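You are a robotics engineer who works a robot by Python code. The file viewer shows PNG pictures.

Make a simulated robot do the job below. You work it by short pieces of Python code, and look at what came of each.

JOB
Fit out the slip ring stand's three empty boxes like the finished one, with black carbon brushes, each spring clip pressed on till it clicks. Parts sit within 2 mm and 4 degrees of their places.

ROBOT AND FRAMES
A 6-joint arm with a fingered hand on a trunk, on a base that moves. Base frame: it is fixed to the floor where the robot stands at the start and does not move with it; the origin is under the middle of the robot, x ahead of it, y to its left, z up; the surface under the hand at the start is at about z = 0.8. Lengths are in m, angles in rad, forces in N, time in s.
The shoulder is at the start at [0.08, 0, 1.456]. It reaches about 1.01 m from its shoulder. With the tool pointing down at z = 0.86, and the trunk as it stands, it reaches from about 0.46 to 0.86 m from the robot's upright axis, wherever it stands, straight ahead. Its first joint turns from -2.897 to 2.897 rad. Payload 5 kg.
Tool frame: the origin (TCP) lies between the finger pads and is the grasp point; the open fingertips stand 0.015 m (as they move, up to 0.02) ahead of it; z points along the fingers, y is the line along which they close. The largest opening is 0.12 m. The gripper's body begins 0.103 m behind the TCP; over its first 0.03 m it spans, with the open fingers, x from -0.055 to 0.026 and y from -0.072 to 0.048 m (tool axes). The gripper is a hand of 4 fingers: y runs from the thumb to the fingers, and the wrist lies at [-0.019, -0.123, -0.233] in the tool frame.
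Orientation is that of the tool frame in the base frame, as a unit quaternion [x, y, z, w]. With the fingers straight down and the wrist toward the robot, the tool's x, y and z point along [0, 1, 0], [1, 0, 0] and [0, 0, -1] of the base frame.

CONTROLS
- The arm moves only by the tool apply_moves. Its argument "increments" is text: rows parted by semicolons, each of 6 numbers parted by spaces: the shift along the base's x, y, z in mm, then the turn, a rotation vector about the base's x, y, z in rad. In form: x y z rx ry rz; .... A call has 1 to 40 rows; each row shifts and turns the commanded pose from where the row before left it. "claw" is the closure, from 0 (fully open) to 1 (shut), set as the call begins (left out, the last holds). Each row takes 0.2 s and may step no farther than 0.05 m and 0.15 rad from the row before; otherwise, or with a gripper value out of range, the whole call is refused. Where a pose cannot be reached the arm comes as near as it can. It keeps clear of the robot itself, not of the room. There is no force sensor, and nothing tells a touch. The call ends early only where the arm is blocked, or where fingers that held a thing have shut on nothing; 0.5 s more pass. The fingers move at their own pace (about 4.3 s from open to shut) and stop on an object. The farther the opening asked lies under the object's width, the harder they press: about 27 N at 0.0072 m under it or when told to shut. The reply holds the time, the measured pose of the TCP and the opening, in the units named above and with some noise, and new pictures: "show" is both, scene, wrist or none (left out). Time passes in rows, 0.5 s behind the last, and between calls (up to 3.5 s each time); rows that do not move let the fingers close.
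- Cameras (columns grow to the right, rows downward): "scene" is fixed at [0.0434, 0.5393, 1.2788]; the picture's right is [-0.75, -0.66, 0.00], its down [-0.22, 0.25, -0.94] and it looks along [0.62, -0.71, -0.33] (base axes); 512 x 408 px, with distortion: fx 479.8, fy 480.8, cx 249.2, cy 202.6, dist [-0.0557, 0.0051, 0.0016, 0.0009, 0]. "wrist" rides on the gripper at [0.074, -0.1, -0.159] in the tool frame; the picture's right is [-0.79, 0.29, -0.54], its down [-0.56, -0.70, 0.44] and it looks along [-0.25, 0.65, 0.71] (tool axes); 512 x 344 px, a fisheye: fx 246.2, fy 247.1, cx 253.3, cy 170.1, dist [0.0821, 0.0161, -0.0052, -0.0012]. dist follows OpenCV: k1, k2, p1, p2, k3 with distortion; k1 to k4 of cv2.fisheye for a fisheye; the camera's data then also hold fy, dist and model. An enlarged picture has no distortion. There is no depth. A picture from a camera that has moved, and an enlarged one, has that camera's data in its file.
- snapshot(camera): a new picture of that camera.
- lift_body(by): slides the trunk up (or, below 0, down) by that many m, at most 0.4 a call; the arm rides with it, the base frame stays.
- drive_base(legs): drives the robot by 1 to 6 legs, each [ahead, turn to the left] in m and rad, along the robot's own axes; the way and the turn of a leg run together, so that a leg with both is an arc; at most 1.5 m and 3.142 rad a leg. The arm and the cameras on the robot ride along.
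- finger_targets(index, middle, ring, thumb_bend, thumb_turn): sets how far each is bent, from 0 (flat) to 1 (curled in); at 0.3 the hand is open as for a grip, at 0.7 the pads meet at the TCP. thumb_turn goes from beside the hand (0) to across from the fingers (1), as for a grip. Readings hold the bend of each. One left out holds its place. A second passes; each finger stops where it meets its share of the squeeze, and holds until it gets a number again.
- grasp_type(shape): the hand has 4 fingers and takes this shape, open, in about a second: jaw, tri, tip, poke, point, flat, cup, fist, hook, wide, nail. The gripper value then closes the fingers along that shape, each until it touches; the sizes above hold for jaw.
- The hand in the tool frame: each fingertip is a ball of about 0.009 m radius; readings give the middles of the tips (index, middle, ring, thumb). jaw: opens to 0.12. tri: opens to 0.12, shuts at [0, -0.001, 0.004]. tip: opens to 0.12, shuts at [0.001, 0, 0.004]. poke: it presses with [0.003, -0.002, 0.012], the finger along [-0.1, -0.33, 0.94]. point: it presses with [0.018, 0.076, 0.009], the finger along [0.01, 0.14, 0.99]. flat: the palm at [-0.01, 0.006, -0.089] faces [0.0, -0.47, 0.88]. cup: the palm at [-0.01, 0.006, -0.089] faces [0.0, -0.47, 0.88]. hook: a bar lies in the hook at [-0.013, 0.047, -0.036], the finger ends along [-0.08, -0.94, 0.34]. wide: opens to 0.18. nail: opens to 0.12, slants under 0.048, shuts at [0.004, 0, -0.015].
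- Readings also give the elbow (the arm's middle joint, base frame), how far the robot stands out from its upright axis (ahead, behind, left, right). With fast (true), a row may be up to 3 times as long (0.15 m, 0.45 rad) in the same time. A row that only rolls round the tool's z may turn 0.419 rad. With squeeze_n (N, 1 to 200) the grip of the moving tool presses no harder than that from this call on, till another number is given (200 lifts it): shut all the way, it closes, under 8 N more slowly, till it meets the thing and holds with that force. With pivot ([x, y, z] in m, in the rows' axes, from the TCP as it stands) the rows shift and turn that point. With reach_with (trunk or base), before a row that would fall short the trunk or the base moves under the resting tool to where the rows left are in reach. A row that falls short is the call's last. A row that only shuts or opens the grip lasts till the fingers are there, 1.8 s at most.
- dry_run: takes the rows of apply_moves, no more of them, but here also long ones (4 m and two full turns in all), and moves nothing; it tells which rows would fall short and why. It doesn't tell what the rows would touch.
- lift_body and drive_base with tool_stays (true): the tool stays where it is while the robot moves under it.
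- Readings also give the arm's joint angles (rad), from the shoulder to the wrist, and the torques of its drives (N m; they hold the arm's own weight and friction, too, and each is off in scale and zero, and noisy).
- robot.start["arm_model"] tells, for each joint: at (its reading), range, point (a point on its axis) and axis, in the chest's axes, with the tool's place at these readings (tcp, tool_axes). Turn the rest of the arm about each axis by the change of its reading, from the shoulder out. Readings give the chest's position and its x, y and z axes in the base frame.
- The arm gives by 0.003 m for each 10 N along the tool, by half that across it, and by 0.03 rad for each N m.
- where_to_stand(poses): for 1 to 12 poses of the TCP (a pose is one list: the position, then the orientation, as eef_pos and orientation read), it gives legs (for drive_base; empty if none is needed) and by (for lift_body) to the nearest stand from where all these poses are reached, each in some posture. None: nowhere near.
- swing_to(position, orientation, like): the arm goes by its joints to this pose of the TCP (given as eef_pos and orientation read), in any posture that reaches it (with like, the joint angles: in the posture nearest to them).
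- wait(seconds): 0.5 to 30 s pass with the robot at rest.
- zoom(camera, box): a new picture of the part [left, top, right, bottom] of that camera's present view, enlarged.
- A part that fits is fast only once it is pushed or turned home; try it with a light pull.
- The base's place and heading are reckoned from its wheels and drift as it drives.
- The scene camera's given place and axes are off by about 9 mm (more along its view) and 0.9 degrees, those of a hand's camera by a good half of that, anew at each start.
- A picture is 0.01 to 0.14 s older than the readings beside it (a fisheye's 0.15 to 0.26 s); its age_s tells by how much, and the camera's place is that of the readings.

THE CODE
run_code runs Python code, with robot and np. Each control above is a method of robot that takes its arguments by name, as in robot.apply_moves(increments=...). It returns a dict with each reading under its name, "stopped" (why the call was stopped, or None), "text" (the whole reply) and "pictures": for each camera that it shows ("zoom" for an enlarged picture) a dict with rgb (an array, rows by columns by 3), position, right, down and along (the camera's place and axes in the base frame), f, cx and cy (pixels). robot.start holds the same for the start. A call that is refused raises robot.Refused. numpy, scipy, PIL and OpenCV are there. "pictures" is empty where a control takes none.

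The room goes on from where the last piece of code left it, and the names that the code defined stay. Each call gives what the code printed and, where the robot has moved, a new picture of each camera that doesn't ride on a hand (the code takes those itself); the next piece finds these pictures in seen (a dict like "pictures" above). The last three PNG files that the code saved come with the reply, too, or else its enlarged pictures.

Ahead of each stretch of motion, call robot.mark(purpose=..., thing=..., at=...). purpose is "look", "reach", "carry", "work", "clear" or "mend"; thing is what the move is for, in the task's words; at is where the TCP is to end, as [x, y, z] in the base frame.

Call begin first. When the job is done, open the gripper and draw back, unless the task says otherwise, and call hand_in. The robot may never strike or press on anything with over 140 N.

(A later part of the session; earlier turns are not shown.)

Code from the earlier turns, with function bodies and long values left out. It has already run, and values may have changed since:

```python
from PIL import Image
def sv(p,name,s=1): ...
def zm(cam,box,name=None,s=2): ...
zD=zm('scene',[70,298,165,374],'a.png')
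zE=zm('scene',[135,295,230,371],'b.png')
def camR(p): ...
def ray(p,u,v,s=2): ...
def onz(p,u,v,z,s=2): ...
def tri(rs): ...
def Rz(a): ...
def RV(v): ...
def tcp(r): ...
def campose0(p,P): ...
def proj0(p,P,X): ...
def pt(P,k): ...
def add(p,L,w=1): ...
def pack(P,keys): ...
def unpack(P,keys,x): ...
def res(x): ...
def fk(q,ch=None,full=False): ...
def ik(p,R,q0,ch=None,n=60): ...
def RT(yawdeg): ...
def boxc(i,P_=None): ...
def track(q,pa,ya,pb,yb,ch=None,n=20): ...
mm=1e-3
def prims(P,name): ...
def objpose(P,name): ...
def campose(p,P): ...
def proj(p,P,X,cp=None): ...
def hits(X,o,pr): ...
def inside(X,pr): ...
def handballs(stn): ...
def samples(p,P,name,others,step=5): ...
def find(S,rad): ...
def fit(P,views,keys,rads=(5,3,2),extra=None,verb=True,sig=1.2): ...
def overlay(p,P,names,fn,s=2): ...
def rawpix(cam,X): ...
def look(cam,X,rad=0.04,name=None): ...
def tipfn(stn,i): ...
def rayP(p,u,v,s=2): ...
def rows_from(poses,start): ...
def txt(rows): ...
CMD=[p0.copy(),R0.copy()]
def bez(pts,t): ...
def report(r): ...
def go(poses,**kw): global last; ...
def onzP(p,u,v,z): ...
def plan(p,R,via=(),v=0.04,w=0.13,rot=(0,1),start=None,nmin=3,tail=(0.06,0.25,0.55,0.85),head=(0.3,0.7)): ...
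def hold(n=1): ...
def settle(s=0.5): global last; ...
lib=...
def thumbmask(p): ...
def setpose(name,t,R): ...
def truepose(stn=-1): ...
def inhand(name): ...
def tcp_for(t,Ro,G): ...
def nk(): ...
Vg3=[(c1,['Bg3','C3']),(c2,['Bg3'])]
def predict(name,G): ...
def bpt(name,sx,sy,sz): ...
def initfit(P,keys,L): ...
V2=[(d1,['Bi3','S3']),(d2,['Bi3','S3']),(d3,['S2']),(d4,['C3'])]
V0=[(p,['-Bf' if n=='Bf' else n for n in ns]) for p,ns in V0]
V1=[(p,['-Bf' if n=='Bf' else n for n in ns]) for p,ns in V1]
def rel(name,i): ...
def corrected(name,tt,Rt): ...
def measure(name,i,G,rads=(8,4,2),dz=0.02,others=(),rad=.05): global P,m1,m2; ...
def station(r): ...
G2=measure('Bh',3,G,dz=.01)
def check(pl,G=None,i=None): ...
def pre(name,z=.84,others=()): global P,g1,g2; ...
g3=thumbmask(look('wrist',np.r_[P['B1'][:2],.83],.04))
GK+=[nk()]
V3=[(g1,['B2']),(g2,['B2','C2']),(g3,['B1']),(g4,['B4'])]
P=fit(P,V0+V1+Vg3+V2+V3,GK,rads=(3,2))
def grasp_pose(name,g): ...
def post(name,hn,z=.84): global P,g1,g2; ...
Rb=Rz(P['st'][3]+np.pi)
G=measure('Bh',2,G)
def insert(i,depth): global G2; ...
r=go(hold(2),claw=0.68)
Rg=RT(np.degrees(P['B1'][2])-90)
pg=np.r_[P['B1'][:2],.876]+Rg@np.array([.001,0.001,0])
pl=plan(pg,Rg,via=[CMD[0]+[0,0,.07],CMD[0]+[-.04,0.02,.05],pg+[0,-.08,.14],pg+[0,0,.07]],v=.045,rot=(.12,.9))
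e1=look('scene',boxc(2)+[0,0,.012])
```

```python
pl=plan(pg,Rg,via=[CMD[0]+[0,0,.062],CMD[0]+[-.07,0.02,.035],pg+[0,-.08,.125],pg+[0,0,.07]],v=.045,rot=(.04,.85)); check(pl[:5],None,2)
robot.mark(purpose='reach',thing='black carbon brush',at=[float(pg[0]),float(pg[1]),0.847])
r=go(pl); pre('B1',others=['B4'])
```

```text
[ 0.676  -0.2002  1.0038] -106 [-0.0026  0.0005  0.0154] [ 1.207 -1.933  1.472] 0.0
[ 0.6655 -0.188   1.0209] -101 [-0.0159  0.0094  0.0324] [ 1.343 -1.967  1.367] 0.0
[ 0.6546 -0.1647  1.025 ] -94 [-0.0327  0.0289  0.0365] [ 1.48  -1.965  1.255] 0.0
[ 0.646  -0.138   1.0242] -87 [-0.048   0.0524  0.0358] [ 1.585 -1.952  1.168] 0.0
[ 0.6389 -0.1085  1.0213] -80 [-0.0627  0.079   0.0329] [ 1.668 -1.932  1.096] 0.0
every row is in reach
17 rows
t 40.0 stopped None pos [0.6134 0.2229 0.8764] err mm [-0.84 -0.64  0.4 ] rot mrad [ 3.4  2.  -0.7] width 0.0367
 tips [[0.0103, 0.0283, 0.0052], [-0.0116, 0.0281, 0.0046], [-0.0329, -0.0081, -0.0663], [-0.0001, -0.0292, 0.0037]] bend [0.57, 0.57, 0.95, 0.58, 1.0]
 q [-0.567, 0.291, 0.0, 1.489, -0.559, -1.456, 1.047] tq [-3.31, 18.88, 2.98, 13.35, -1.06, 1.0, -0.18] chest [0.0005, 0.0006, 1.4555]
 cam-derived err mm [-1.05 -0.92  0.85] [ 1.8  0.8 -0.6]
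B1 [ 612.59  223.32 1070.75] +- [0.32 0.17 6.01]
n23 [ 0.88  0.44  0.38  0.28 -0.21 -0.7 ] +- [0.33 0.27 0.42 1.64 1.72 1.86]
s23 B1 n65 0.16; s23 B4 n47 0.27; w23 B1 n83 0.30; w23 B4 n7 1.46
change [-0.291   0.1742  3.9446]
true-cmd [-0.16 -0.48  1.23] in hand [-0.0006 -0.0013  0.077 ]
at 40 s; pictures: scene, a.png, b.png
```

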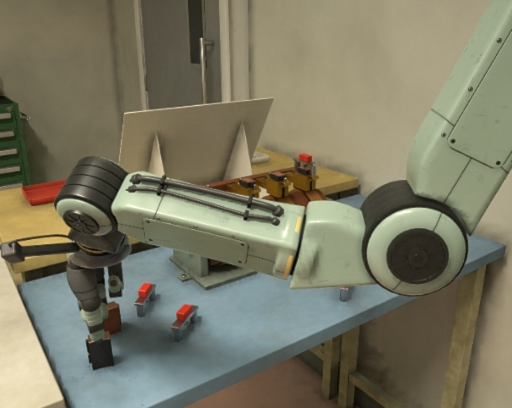

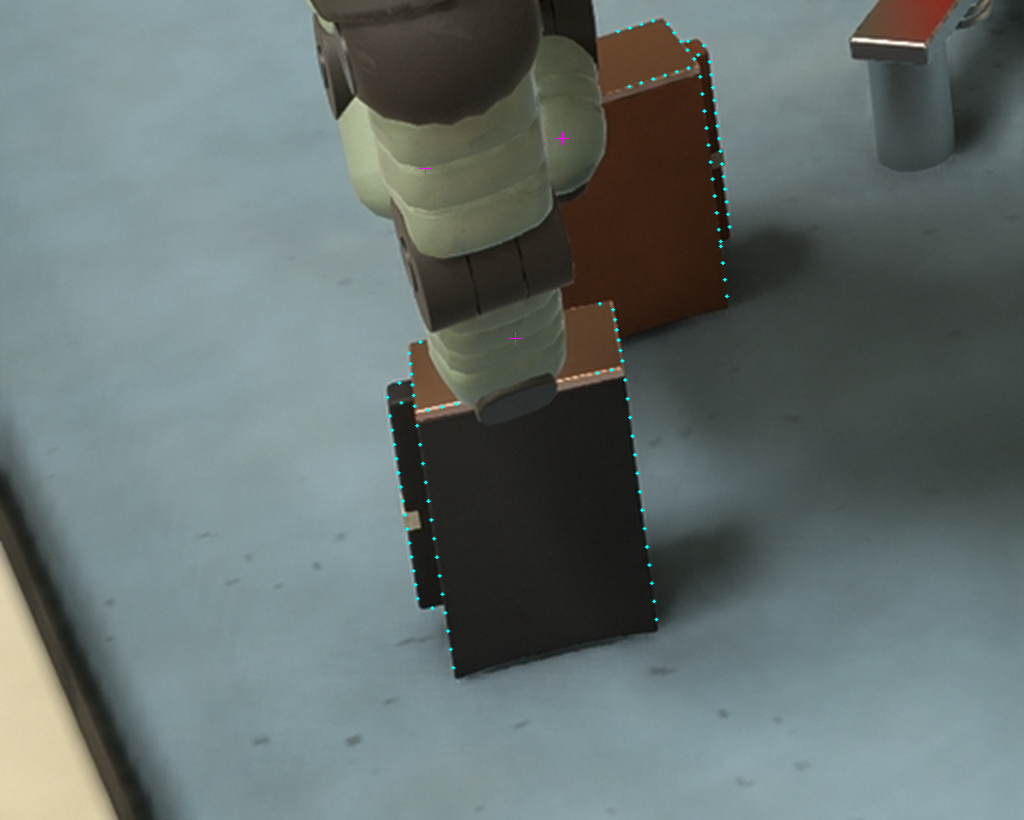

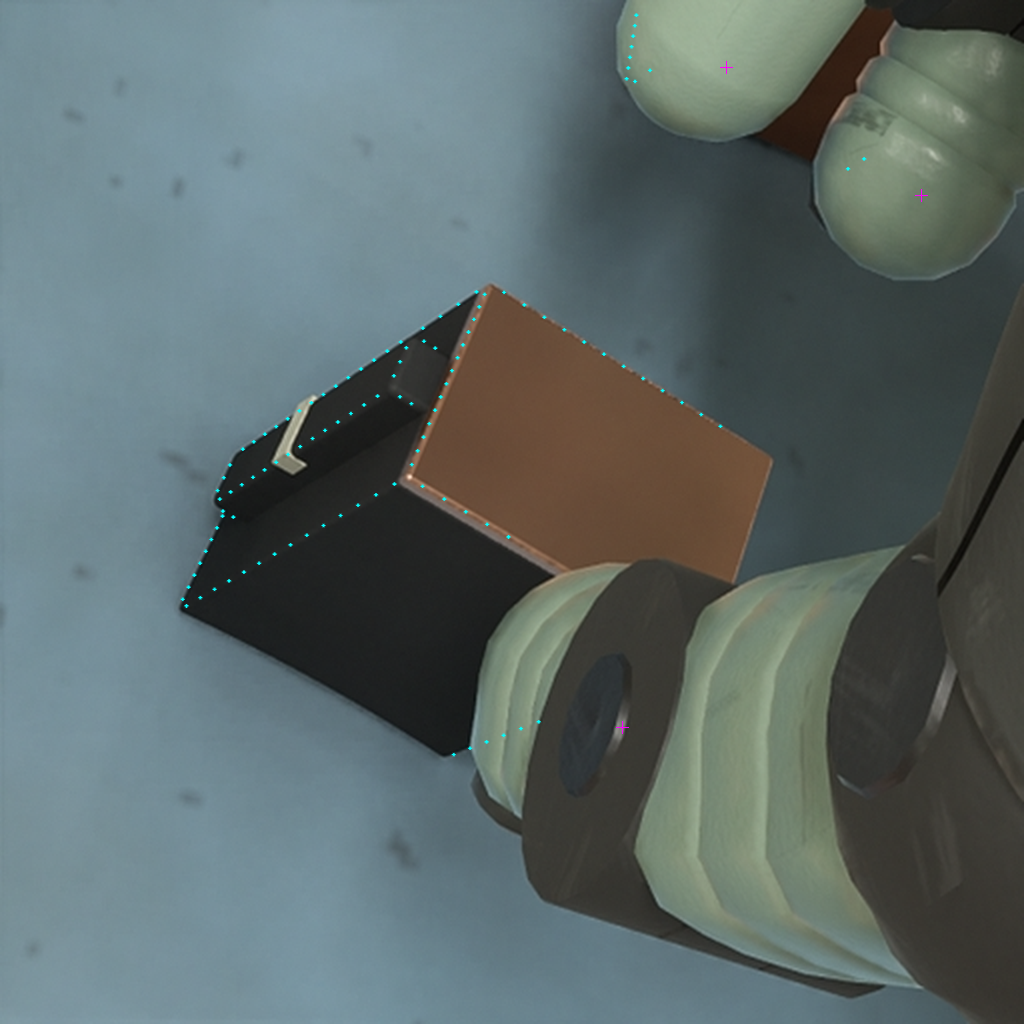

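```python
pg,Rg=grasp_pose('B1',[0,-.0012,.0470])
r=go(plan(pg,Rg,via=[pg+[0,0,.02]],v=.012,tail=(.25,.7),head=(.7,)))
r=go(hold(),claw=1.0,squeeze_n=12)
G=post('B1','Bh')
pt_,Rt_=tcp_for(boxc(1)+[0,0,.014],Rb,G)
pl=plan(pt_,Rt_,via=[CMD[0]+[0,0,.15],CMD[0]+[0.0,-0.10,.19],pt_+[-.04,.07,.015],pt_+[-.003,0,.016]],v=.045,w=.14,rot=(.1,.94)); check(pl,G,1)
```

```text
4 rows
t 41.1 stopped None pos [0.6149 0.2239 0.8456] err mm [ 1.09  0.68 -0.36] rot mrad [-1.   1.7  2.5] width 0.0367
 tips [[0.0103, 0.0283, 0.0052], [-0.0116, 0.0281, 0.0046], [-0.0329, -0.0081, -0.0663], [-0.0001, -0.0292, 0.0037]] bend [0.57, 0.57, 0.95, 0.58, 1.0]
 q [-0.564, 0.284, 0.0, 1.408, -0.562, -1.377, 1.082] tq [-4.08, 18.57, 2.45, 13.77, -1.23, 0.93, -0.1] chest [0.0004, 0.0006, 1.4554]
 cam-derived err mm [ 1.88 -0.78 -0.25] [2.7 1.7 2.8]
1 rows
t 42.8 stopped None pos [0.6147 0.2238 0.8455] err mm [ 0.89  0.58 -0.46] rot mrad [-1.   1.7  2.5] width 0.0144
 tips [[0.0114, 0.0163, 0.0054], [-0.0103, 0.0155, 0.0043], [-0.0328, -0.0081, -0.0721], [0.0011, -0.0187, 0.0046]] bend [0.65, 0.66, 0.98, 0.65, 1.0]
 q [-0.564, 0.284, 0.0, 1.41, -0.562, -1.377, 1.082] tq [-4.11, 19.58, 3.32, 13.03, -1.23, 0.89, 0.03] chest [0.0004, 0.0005, 1.4554]
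 cam-derived err mm [ 1.67 -0.86 -0.37] [2.9 1.6 2.6]
Bh [ 614.46  223.23  800.1    22.23   11.97 1050.64] +- [0.74 0.37 0.6  4.14 5.4  6.91]
n25 [-0.09 -0.11 -0.06  0.15 -0.11 -0.05] +- [0.51 0.29 0.46 1.89 1.96 1.98]
s25 Bh n56 0.23; w25 Bh n88 0.25
(array([ 0.0003, -0.0012,  0.0454]), array([[ 0.9997,  0.0225, -0.0119],
       [ 0.0228, -0.9996,  0.0184],
       [-0.0115, -0.0187, -0.9998]]))
[0.6138 0.2229 0.8592] -29 [-0.1767  0.3124 -0.1597] [ 1.448 -1.411  1.066] 0.0
[0.6139 0.2192 0.8898] -29 [-0.1756  0.3089 -0.1291] [ 1.534 -1.483  1.013] 0.0
[0.6149 0.2047 0.9312] -28 [-0.1708  0.2952 -0.0877] [ 1.656 -1.569  0.916] 0.0
[0.6176 0.1784 0.9662] -23 [-0.1611  0.2705 -0.0527] [ 1.787 -1.597  0.734] 0.0
[0.6217 0.149  0.9891] -15 [-0.1492  0.2432 -0.0298] [ 1.885 -1.588  0.52 ] 0.0
[0.6261 0.1226 1.0033] -7 [-0.1378  0.2187 -0.0156] [ 1.942 -1.576  0.321] 0.0
[0.6309 0.0975 1.0135] 1 [-0.1265  0.1957 -0.0054] [ 1.968 -1.574  0.129] 0.0
[0.6359 0.0733 1.0212] 9 [-0.115   0.1737  0.0023] [ 1.969 -1.584 -0.056] 0.0
[0.6412 0.0498 1.0273] 17 [-0.1035  0.1523  0.0084] [ 1.946 -1.608 -0.233] 0.0
[0.6469 0.0268 1.0321] 24 [-0.0918  0.1316  0.0132] [ 1.901 -1.642 -0.402] 0.0
[0.6528 0.0043 1.0359] 32 [-0.08    0.1114  0.017 ] [ 1.837 -1.683 -0.564] 0.0
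[ 0.659  -0.0179  1.0388] 40 [-0.0679  0.0917  0.0199] [ 1.754 -1.729 -0.721] 0.0
[ 0.6656 -0.0397  1.0409] 48 [-0.0556  0.0724  0.022 ] [ 1.654 -1.777 -0.876] 0.0
[ 0.6726 -0.0613  1.0423] 56 [-0.0429  0.0535  0.0234] [ 1.537 -1.825 -1.032] 0.0
[ 0.6802 -0.0828  1.0427] 64 [-0.0297  0.0348  0.0238] [ 1.401 -1.868 -1.193] 0.0
[ 0.6876 -0.1016  1.0419] 70 [-0.0174  0.0187  0.023 ] [ 1.264 -1.898 -1.34 ] 0.0
[ 0.6938 -0.1153  1.0397] 75 [-0.0077  0.0071  0.0208] [ 1.153 -1.908 -1.446] 0.0
[ 0.6984 -0.1235  1.0353] 76 [-0.001   0.0005  0.0164] [ 1.088 -1.895 -1.493] 0.0
[ 0.6992 -0.1243  1.0329] 76 [0.    0.    0.014] [ 1.078 -1.889 -1.499] 0.0
every row is in reach
at 43 s; pictures: scene, a.png, b.png
```

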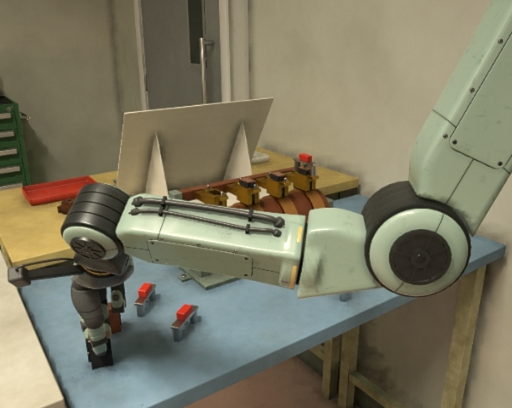

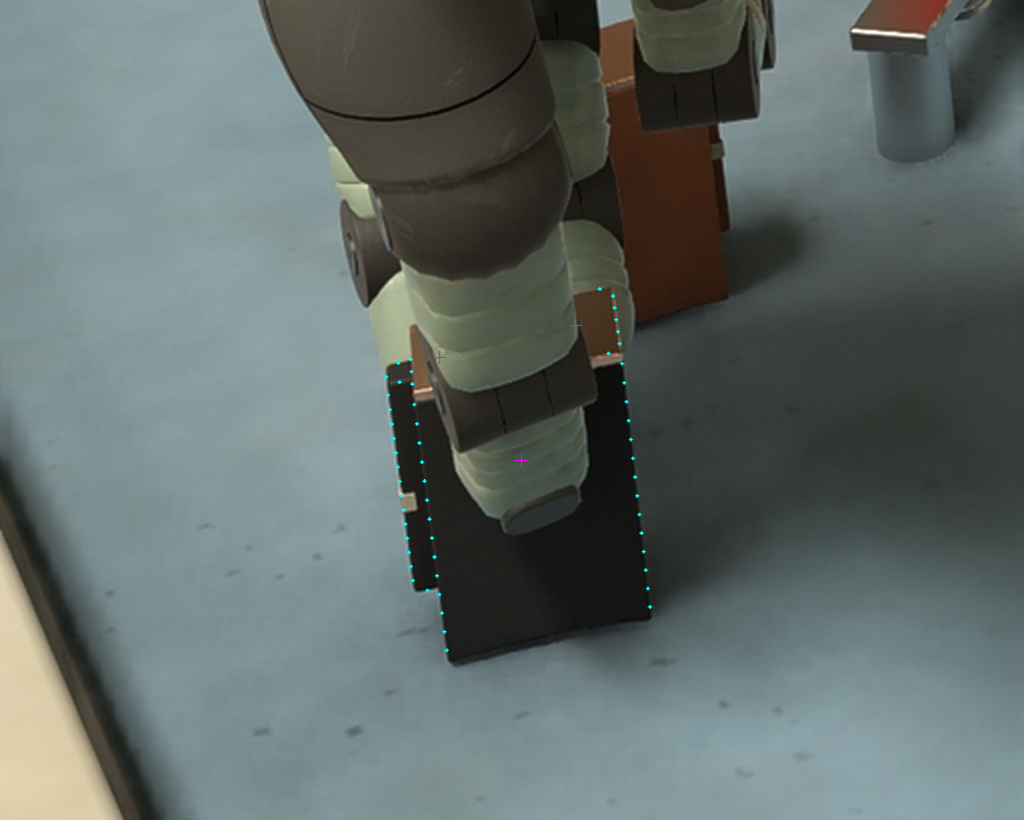

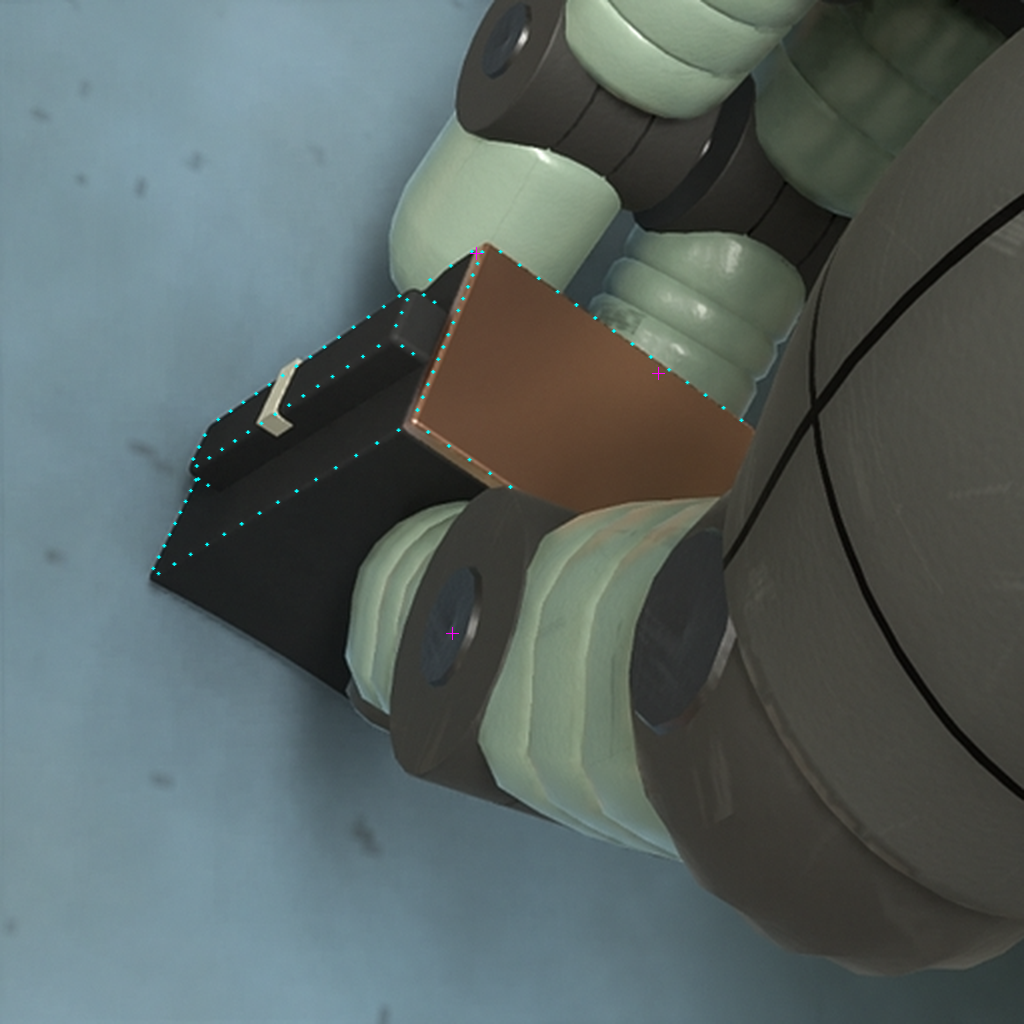

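```python
robot.mark(purpose='carry',thing='black carbon brush',at=[float(v) for v in boxc(1)+[0,0,.017]])
r=go(pl+[pl[-1]]); G=measure('Bh',1,G,rads=(14,8,4,2),dz=.025)
sv(robot.snapshot(camera='wrist')['pictures']['wrist'],'c.png',2)
```

```text
20 rows
t 47.2 stopped None pos [ 0.6982 -0.1237  1.0315] err mm [-1.05  0.56 -1.4 ] rot mrad [-2.8  0.4  2.1] width 0.013
 tips [[0.0114, 0.0163, 0.0054], [-0.0103, 0.0155, 0.0043], [-0.0321, -0.0057, -0.078], [0.0011, -0.0187, 0.0046]] bend [0.65, 0.66, 1.0, 0.65, 1.0]
 q [0.394, 0.796, 0.0, 1.079, 0.696, -1.89, -1.501] tq [-3.41, 29.07, 2.9, 12.44, 1.44, 0.29, -0.05] chest [0.0004, 0.0003, 1.4555]
 cam-derived err mm [ 0.37 -1.57  0.74] [-4.8  0.3  1. ]
Bh [ 699.61 -127.47  987.35  -19.44   12.09 2861.48] +- [0.1  0.17 0.16 4.76 3.28 5.24]
n26 [ 0.32 -0.4  -0.13  0.59 -0.25 -1.2 ] +- [0.15 0.16 0.3  1.6  1.54 1.42]
s26 Bh n81 0.30; s26 S1 n176 0.27; w26 Bh n103 0.28; w26 S1 n203 0.50
Bh vs box 1 mm [ 0.99 -2.68 13.91] deg [-1.26  0.36 -0.49]
in hand [ 0.0006 -0.0019  0.0461] [1.0219 0.439  0.4771]
at 47 s; pictures: scene, a.png, b.png, c.png
```

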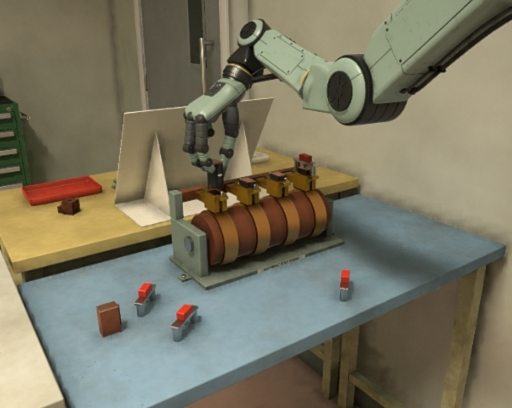

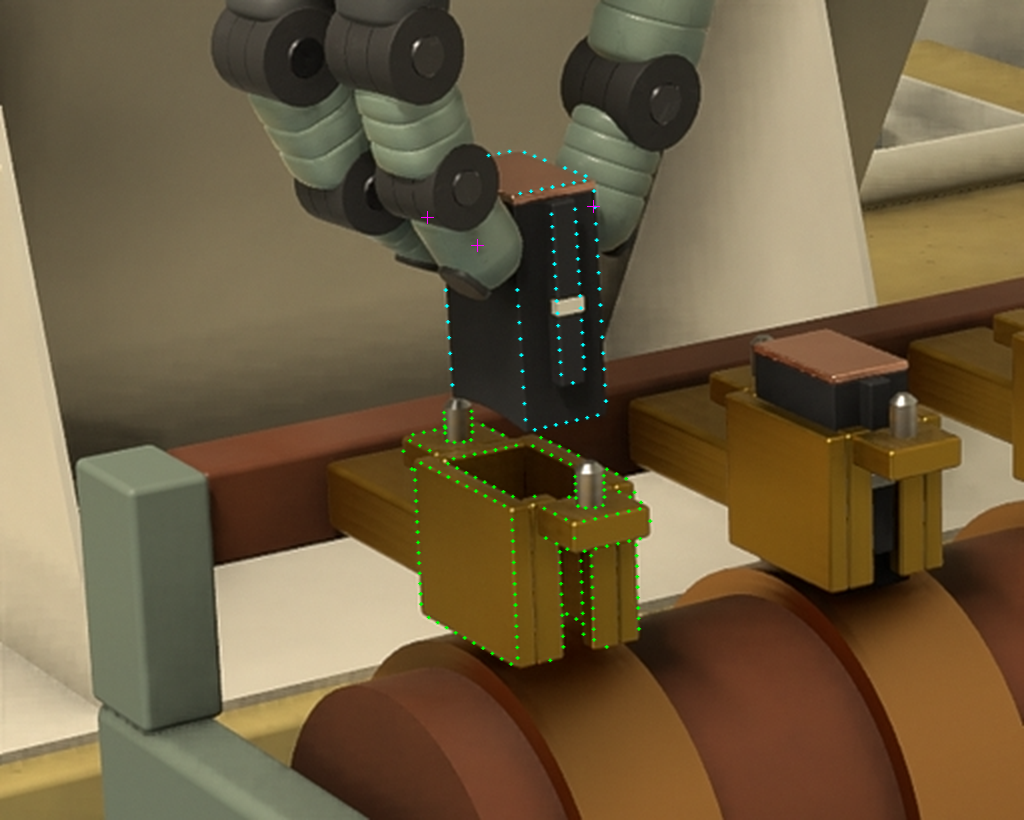

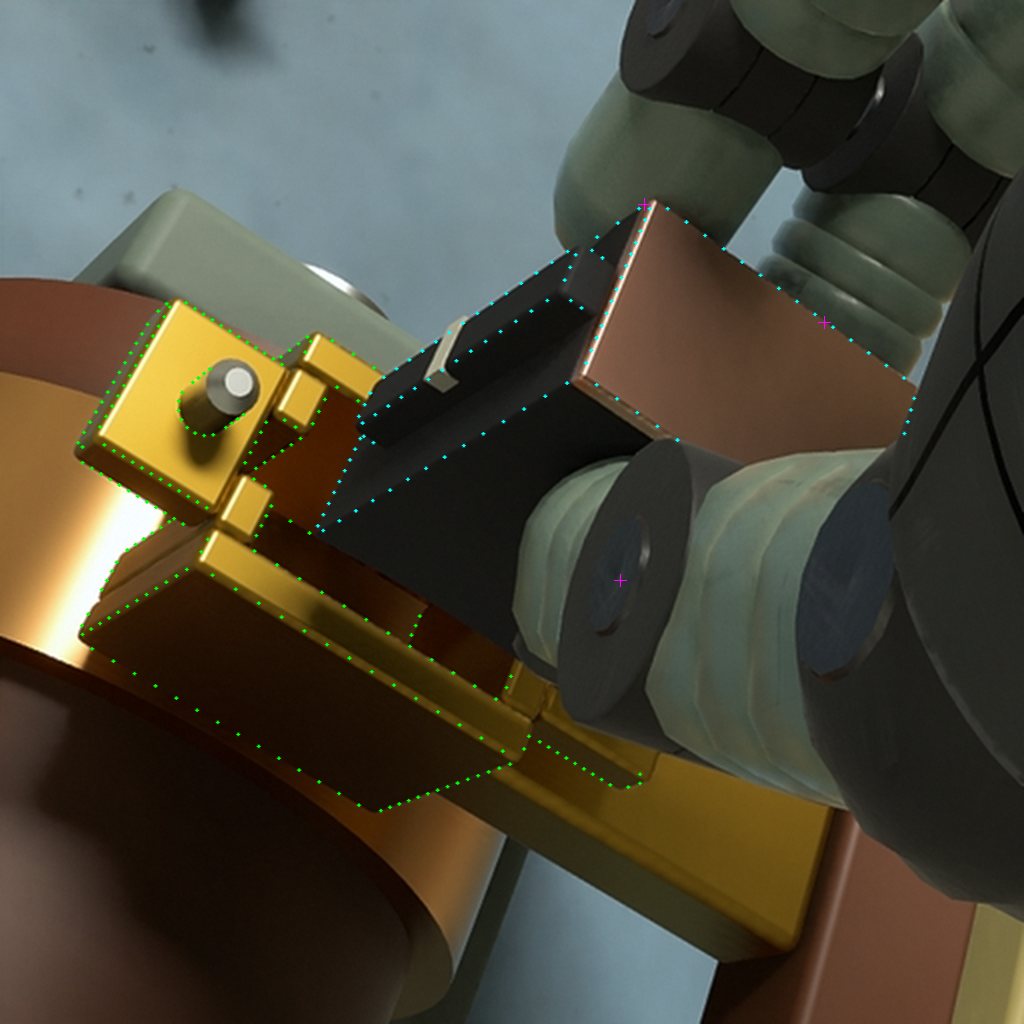

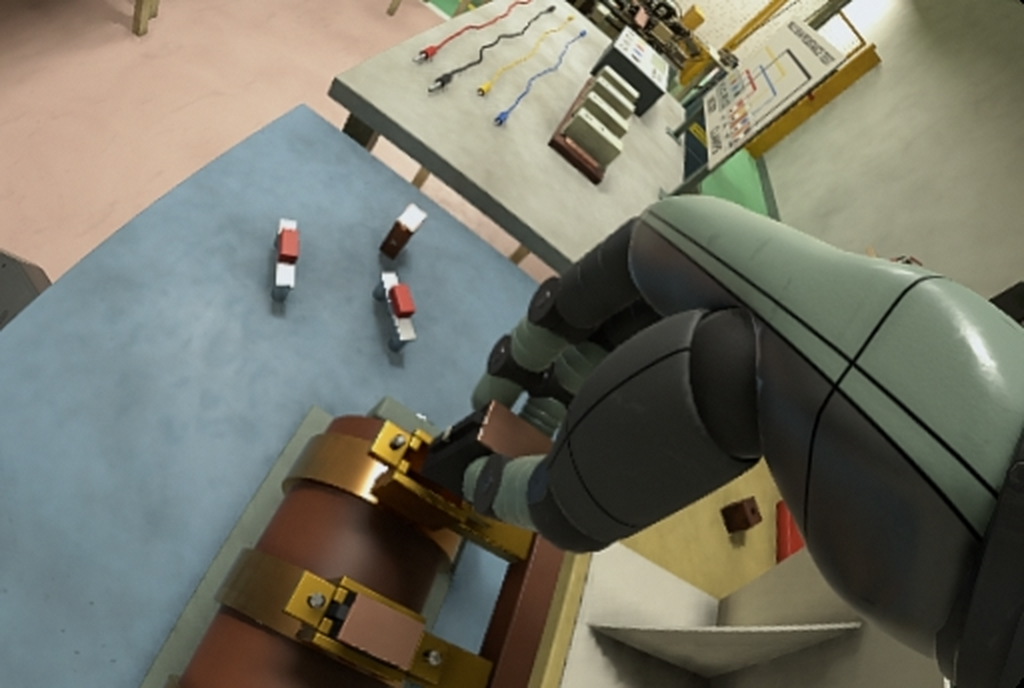

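```python
h3=thumbmask(look('wrist',boxc(2),.04)); h4=thumbmask(look('wrist',np.r_[P['C1'][:2],.82],.04)); h5=thumbmask(look('wrist',np.r_[P['C2'][:2],.82],.04))
P['Bi1']=P['Bh'].copy(); V4=[(m1,['Bi1','S1']),(m2,['Bi1','S1']),(h3,['S2','-Bs2']),(h4,['C1']),(h5,['C2'])]; GK+=['Bi1',nk()]
P=fit(P,V4,['Bi1',nk()],rads=(5,3),verb=False)
P=fit(P,V0+V1+Vg3+V2+V3+V4,GK,rads=(3,2),verb=False); P['Bh']=P['Bi1'].copy()
for k in ('ds','dw','st','sd','se','cd','ce','C1','C2','C3','Cf',nk()): print(k,P[k]*1000)
rel('Bh',1); rel('Cf',4); G=inhand('Bh'); Rb=Rz(P['st'][3]+np.pi)
overlay(h3,P,['S2','Bs2'],'c.png')
pl=plan(*corrected('Bh',boxc(1)+[0,0,.004],Rb),v=.006,tail=(.1,.4,.8),head=(.7,)); r=go(pl+[pl[-1]]); G=measure('Bh',1,G)
```

```text
ds [ 5.4084  2.0028 -1.7187 -2.2428  5.8084 17.0225]
dw [ 0.4683 -0.1371  2.5552 -2.8978 -1.999   2.2351]
st [ 699.1713 -124.5609  973.5138 -270.8945]
sd [80.0862 28.0039  9.2    21.1928 15.2277 35.8334]
se [16.3326 10.3942  3.6756 36.9377  9.4032  6.8461  2.9878 21.2138 16.3929]
cd [35.7756  7.9011 28.9716]
ce [ 4.7799  7.4475 14.8518  7.8473 14.0178]
C1 [  694.2838    73.0172 -1036.924 ]
C2 [  581.7357    77.549  -1244.4957]
C3 [  435.6293  -205.0555 -1101.3618]
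Cf [ 634.854  -355.9953  973.6708   -4.0879   -0.0386 -269.5574]
n26 [ 0.3206 -0.0577 -0.6248 -0.0698  1.3506 -0.174 ]
Bh vs box 1 mm [ 1.02 -2.69 13.81] deg [-1.17  0.38 -0.55]
Cf vs box 4 mm [-0.04  0.05  0.16] deg [-0.23 -0.06  0.08]
4 rows
t 48.3 stopped None pos [ 0.6987 -0.1223  1.0241] err mm [ 0.27 -0.09  0.99] rot mrad [-2.1 -0.1 -3.5] width 0.013
 tips [[0.0114, 0.0163, 0.0054], [-0.0103, 0.0155, 0.0043], [-0.0321, -0.0057, -0.078], [0.0011, -0.0187, 0.0046]] bend [0.65, 0.66, 1.0, 0.65, 1.0]
 q [0.398, 0.785, 0.0, 1.065, 0.714, -1.869, -1.524] tq [-3.23, 29.53, 2.54, 11.74, 1.34, 0.31, -0.12] chest [0.0006, 0.0003, 1.4554]
 cam-derived err mm [ 1.25 -0.45 -0.26] [-3.1  0.4 -0.6]
Bh [ 700.18 -123.7   978.05    2.47   -1.07 2869.8 ] +- [0.1  0.16 0.13 4.28 3.21 5.28]
n27 [ 0.28 -0.47  0.96 -0.68 -0.16 -1.43] +- [0.14 0.15 0.27 1.62 1.53 1.43]
s27 Bh n82 0.27; s27 S1 n145 0.26; w27 Bh n102 0.17; w27 S1 n205 0.47
Bh vs box 1 mm [0.74 1.1  4.54] deg [ 0.15 -0.02 -0.05]
in hand [ 0.0006 -0.0021  0.0457] [-0.0702  0.0384 -0.1081]
at 48 s; pictures: scene, c.png, a.png, b.png
```

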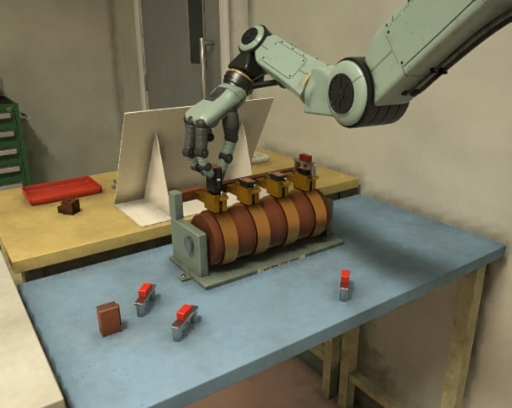

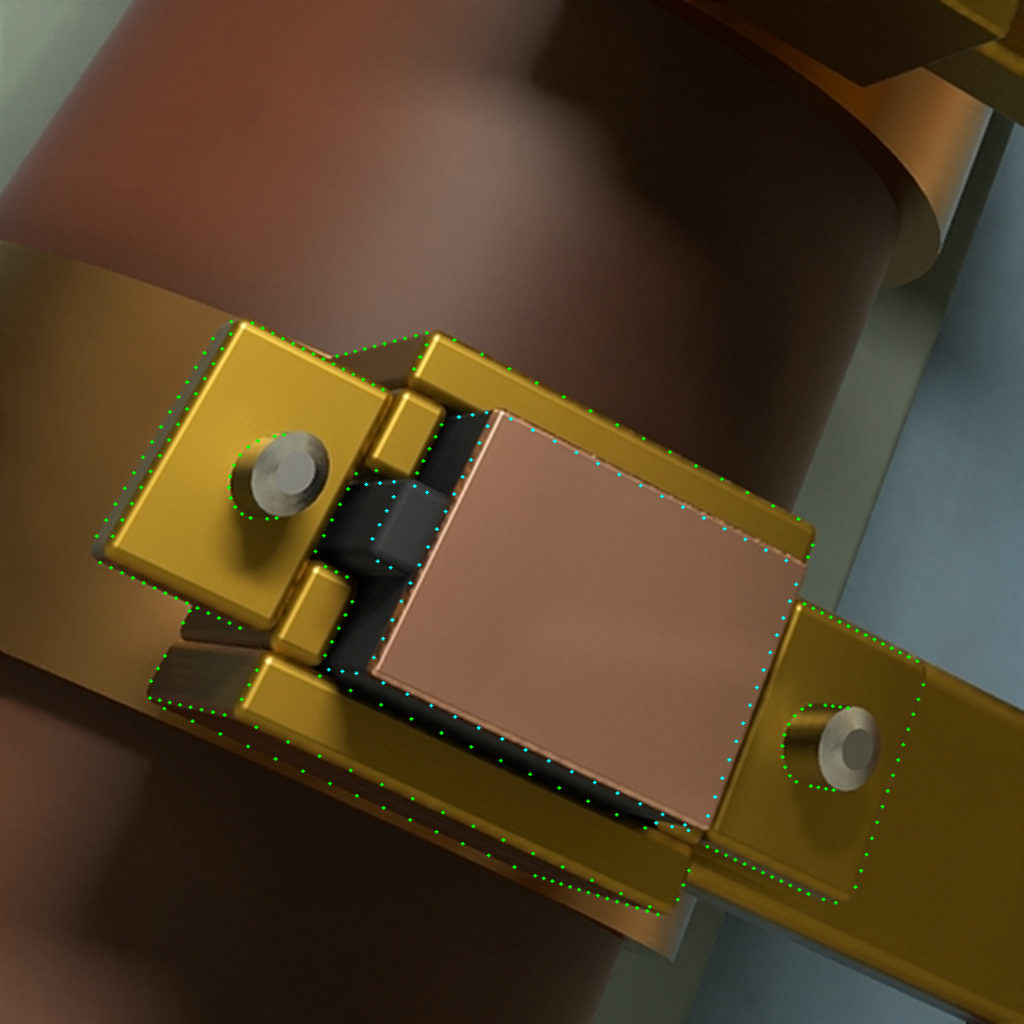

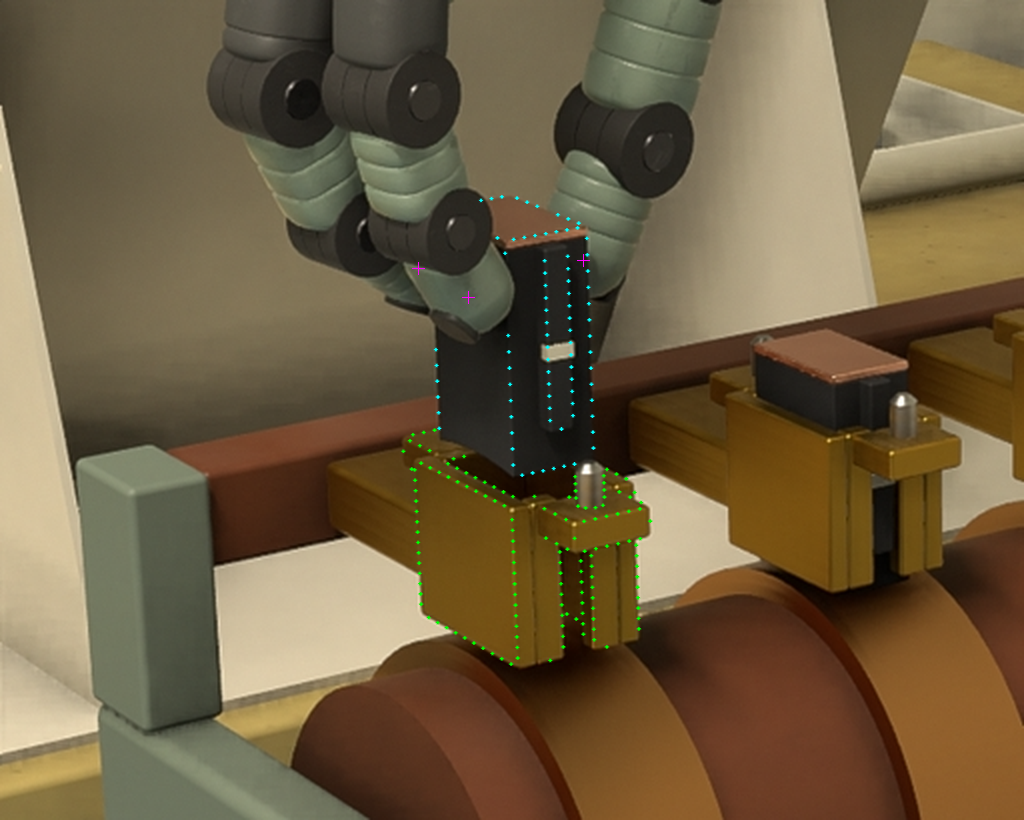

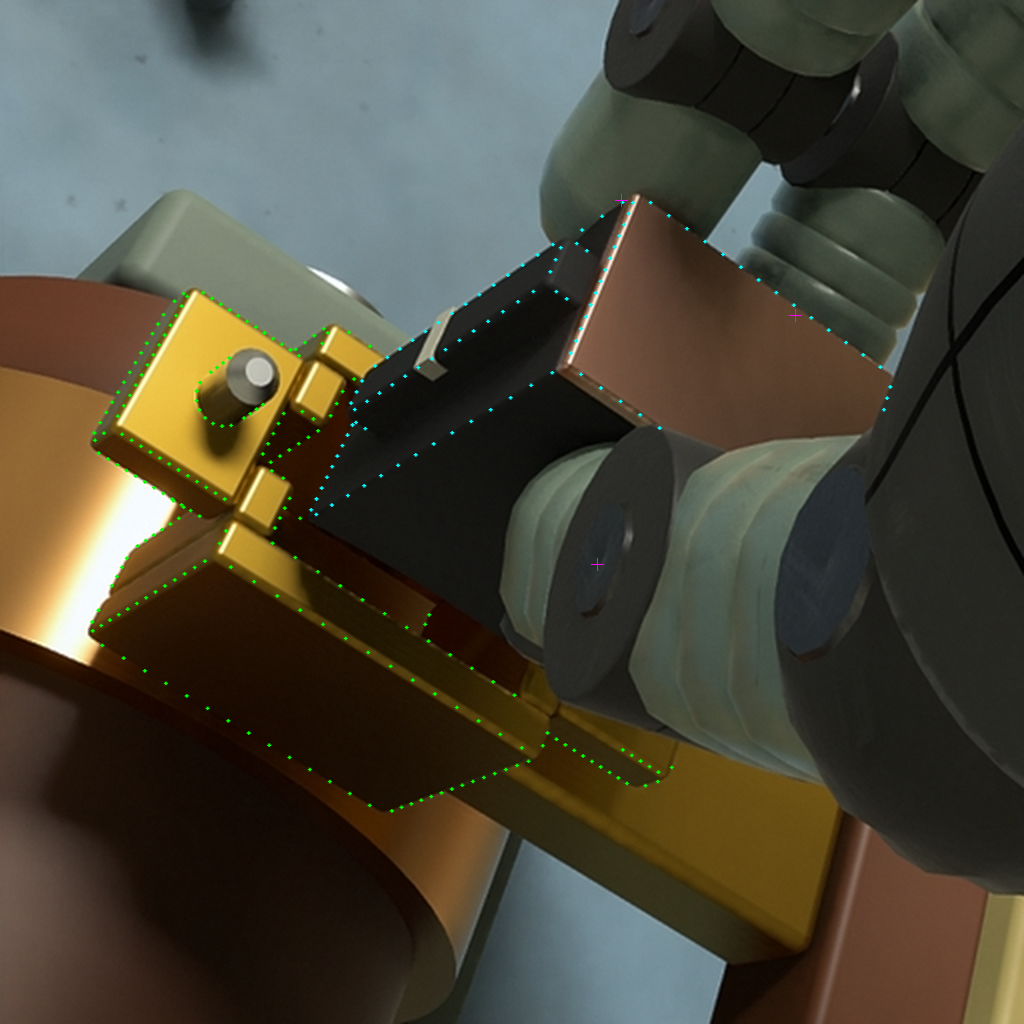

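```python
pa,Ra=corrected('Bh',boxc(1)+[0,0,.0028],objpose(P,'Bh')[1]); r=go([((pa+CMD[0])/2,Ra),(pa,Ra),(pa,Ra)]); G=measure('Bh',1,G)
```

```text
3 rows
t 49.0 stopped None pos [ 0.6961 -0.124   1.0201] err mm [-1.32 -0.93 -1.27] rot mrad [-2.1 -0.1 -3.5] width 0.013
 tips [[0.0114, 0.0163, 0.0054], [-0.0103, 0.0155, 0.0043], [-0.0321, -0.0057, -0.078], [0.0011, -0.0187, 0.0046]] bend [0.65, 0.66, 1.0, 0.65, 1.0]
 q [0.401, 0.78, 0.0, 1.066, 0.714, -1.869, -1.527] tq [-3.63, 28.77, 2.67, 11.77, 1.43, 0.35, -0.09] chest [0.0005, 0.0003, 1.4554]
 cam-derived err mm [ 1.18 -0.88 -0.57] [-1.  -0.4 -1.6]
Bh [ 698.17 -124.95  976.58    0.35   -1.6  2867.39] +- [0.11 0.2  0.23 5.79 3.51 5.83]
n28 [-0.23  0.15  0.76 -0.45  0.02 -1.05] +- [0.15 0.16 0.32 1.65 1.63 1.46]
s28 Bh n79 0.33; s28 S1 n150 0.25; w28 Bh n102 0.31; w28 S1 n189 0.43
Bh vs box 1 mm [-0.87 -0.64  3.06] deg [ 0.04 -0.08 -0.19]
in hand [ 0.0008 -0.0028  0.0449] [ 0.2488 -0.0564  0.0951]
at 49 s; pictures: scene, a.png, b.png
```

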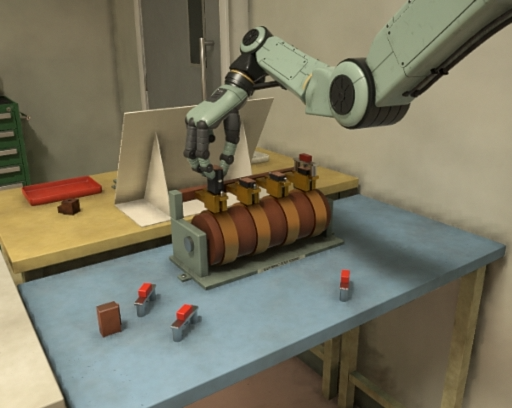

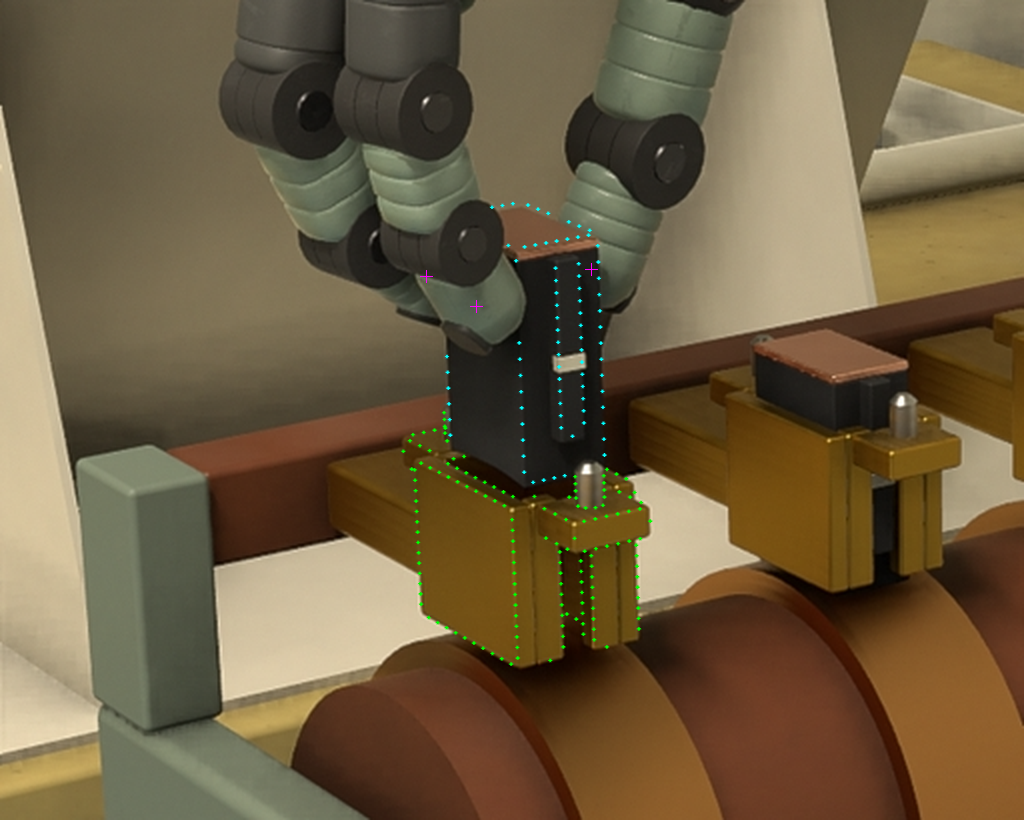

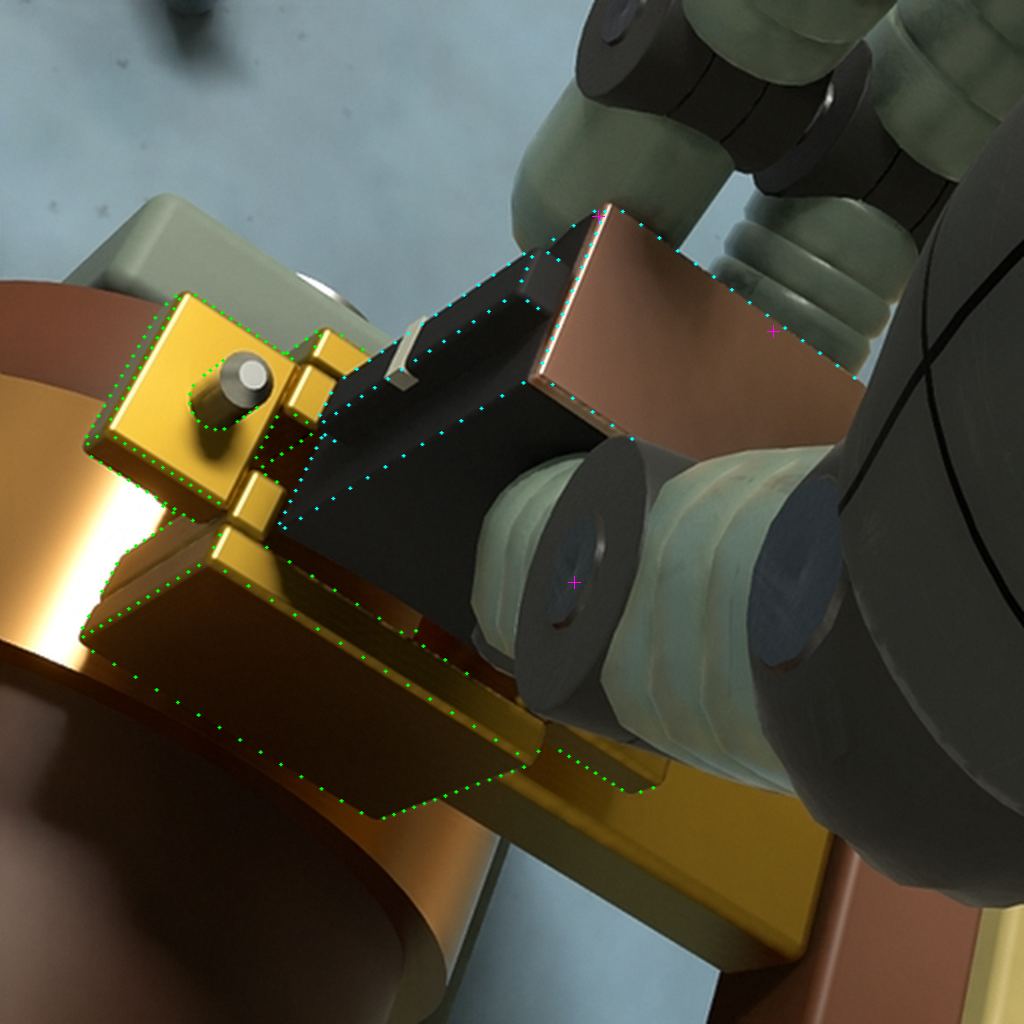

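```python
lib=lib.replace("OF.append(r*(m-n1-n2));T.append(E[ax])","OF.append(-E[2]*CAP if (use==3 and w==0.5 and (n1+n2)[2]>0) else r*(m-n1-n2));T.append(E[ax])")
_st=station; exec(lib.replace("NSIG=","_NSIG=")); station=_st
# cap thickness from earlier pictures
for CAP in (.0010,.0012,.0014,.0016):
    e=[]
    for p,nm in ((g3,'B1'),(zD,'B1'),(zE,'B2')):
        S=find(samples(p,P,nm,[nm]),3); k=np.abs(S['OF'][:,2]+CAP)<1e-9; dn=proj(p,P,objpose(P,nm)[0])-proj(p,P,objpose(P,nm)[0]+[0,0,.001])
        e.append(np.median((((S['fd']-S['uv'])*S['n']).sum(1)/(S['n']@dn[0]))[k]))
    print(CAP,np.round(e,2))
CAP=.0013
N=['Bh','S1']; P=fit(P,[(m1,N),(m2,N)],['Bh',nk()],rads=(5,3,2)); rel('Bh',1); G=inhand('Bh'); print(G[0]); overlay(m1,P,N,'a.png')
```

```text
0.001 [ 0.97 -0.63  0.94]
0.0012 [ 0.75 -0.84  0.73]
0.0014 [0.5  0.53 0.51]
0.0016 [0.23 0.32 0.31]
Bh [ 698.18 -124.91  976.71    2.8    -3.34 2865.78] +- [0.11 0.19 0.21 5.72 3.7  5.92]
n28 [-0.21  0.15  0.79 -0.64  0.38 -1.07] +- [0.15 0.16 0.31 1.66 1.61 1.46]
s28 Bh n77 0.24; s28 S1 n151 0.25; w28 Bh n95 0.58; w28 S1 n188 0.42
Bh vs box 1 mm [-0.86 -0.6   3.2 ] deg [ 0.21 -0.14 -0.28]
[ 0.0008 -0.0028  0.0448]
at 49 s; pictures: a.png
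```

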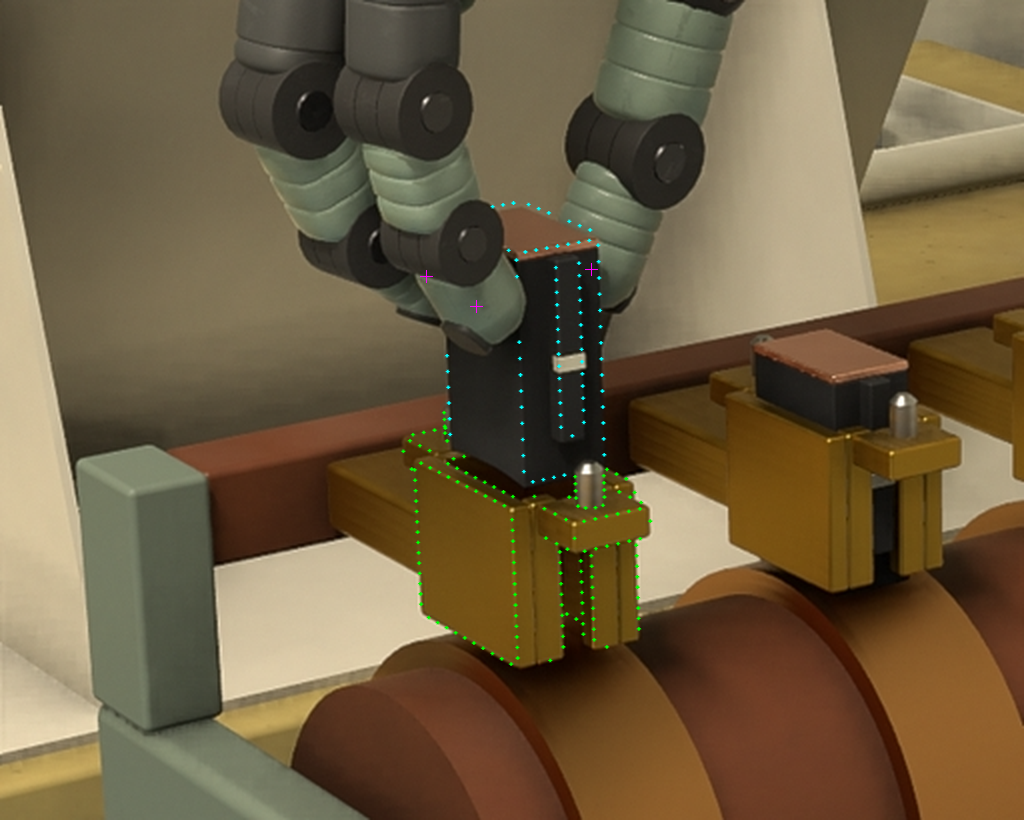

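```python
CAP=.0019
predict('Bh',(np.array([.0006,-.0019,.0460]),G[1]))
P=fit(P,[(m1,N),(m2,N)],['Bh',nk()],rads=(3,2)); rel('Bh',1); G=inhand('Bh'); print(G[0]); overlay(m1,P,N,'a.png',4); overlay(m2,P,N,'b.png')
im=Image.open('a.png').crop((700,350,1400,1150)); im.save('a.png')
```

```text
Bh [ 698.18 -125.03  976.37   -3.68   -1.14 2868.86] +- [0.11 0.2  0.23 6.06 3.75 5.87]
n28 [-0.21  0.19  0.64 -0.33 -0.27 -1.03] +- [0.15 0.16 0.31 1.66 1.65 1.46]
s28 Bh n79 0.43; s28 S1 n149 0.25; w28 Bh n98 0.39; w28 S1 n186 0.40
Bh vs box 1 mm [-0.83 -0.71  2.86] deg [-0.19 -0.12 -0.11]
[ 0.0008 -0.003   0.045 ]
at 49 s; pictures: b.png, a.png
```

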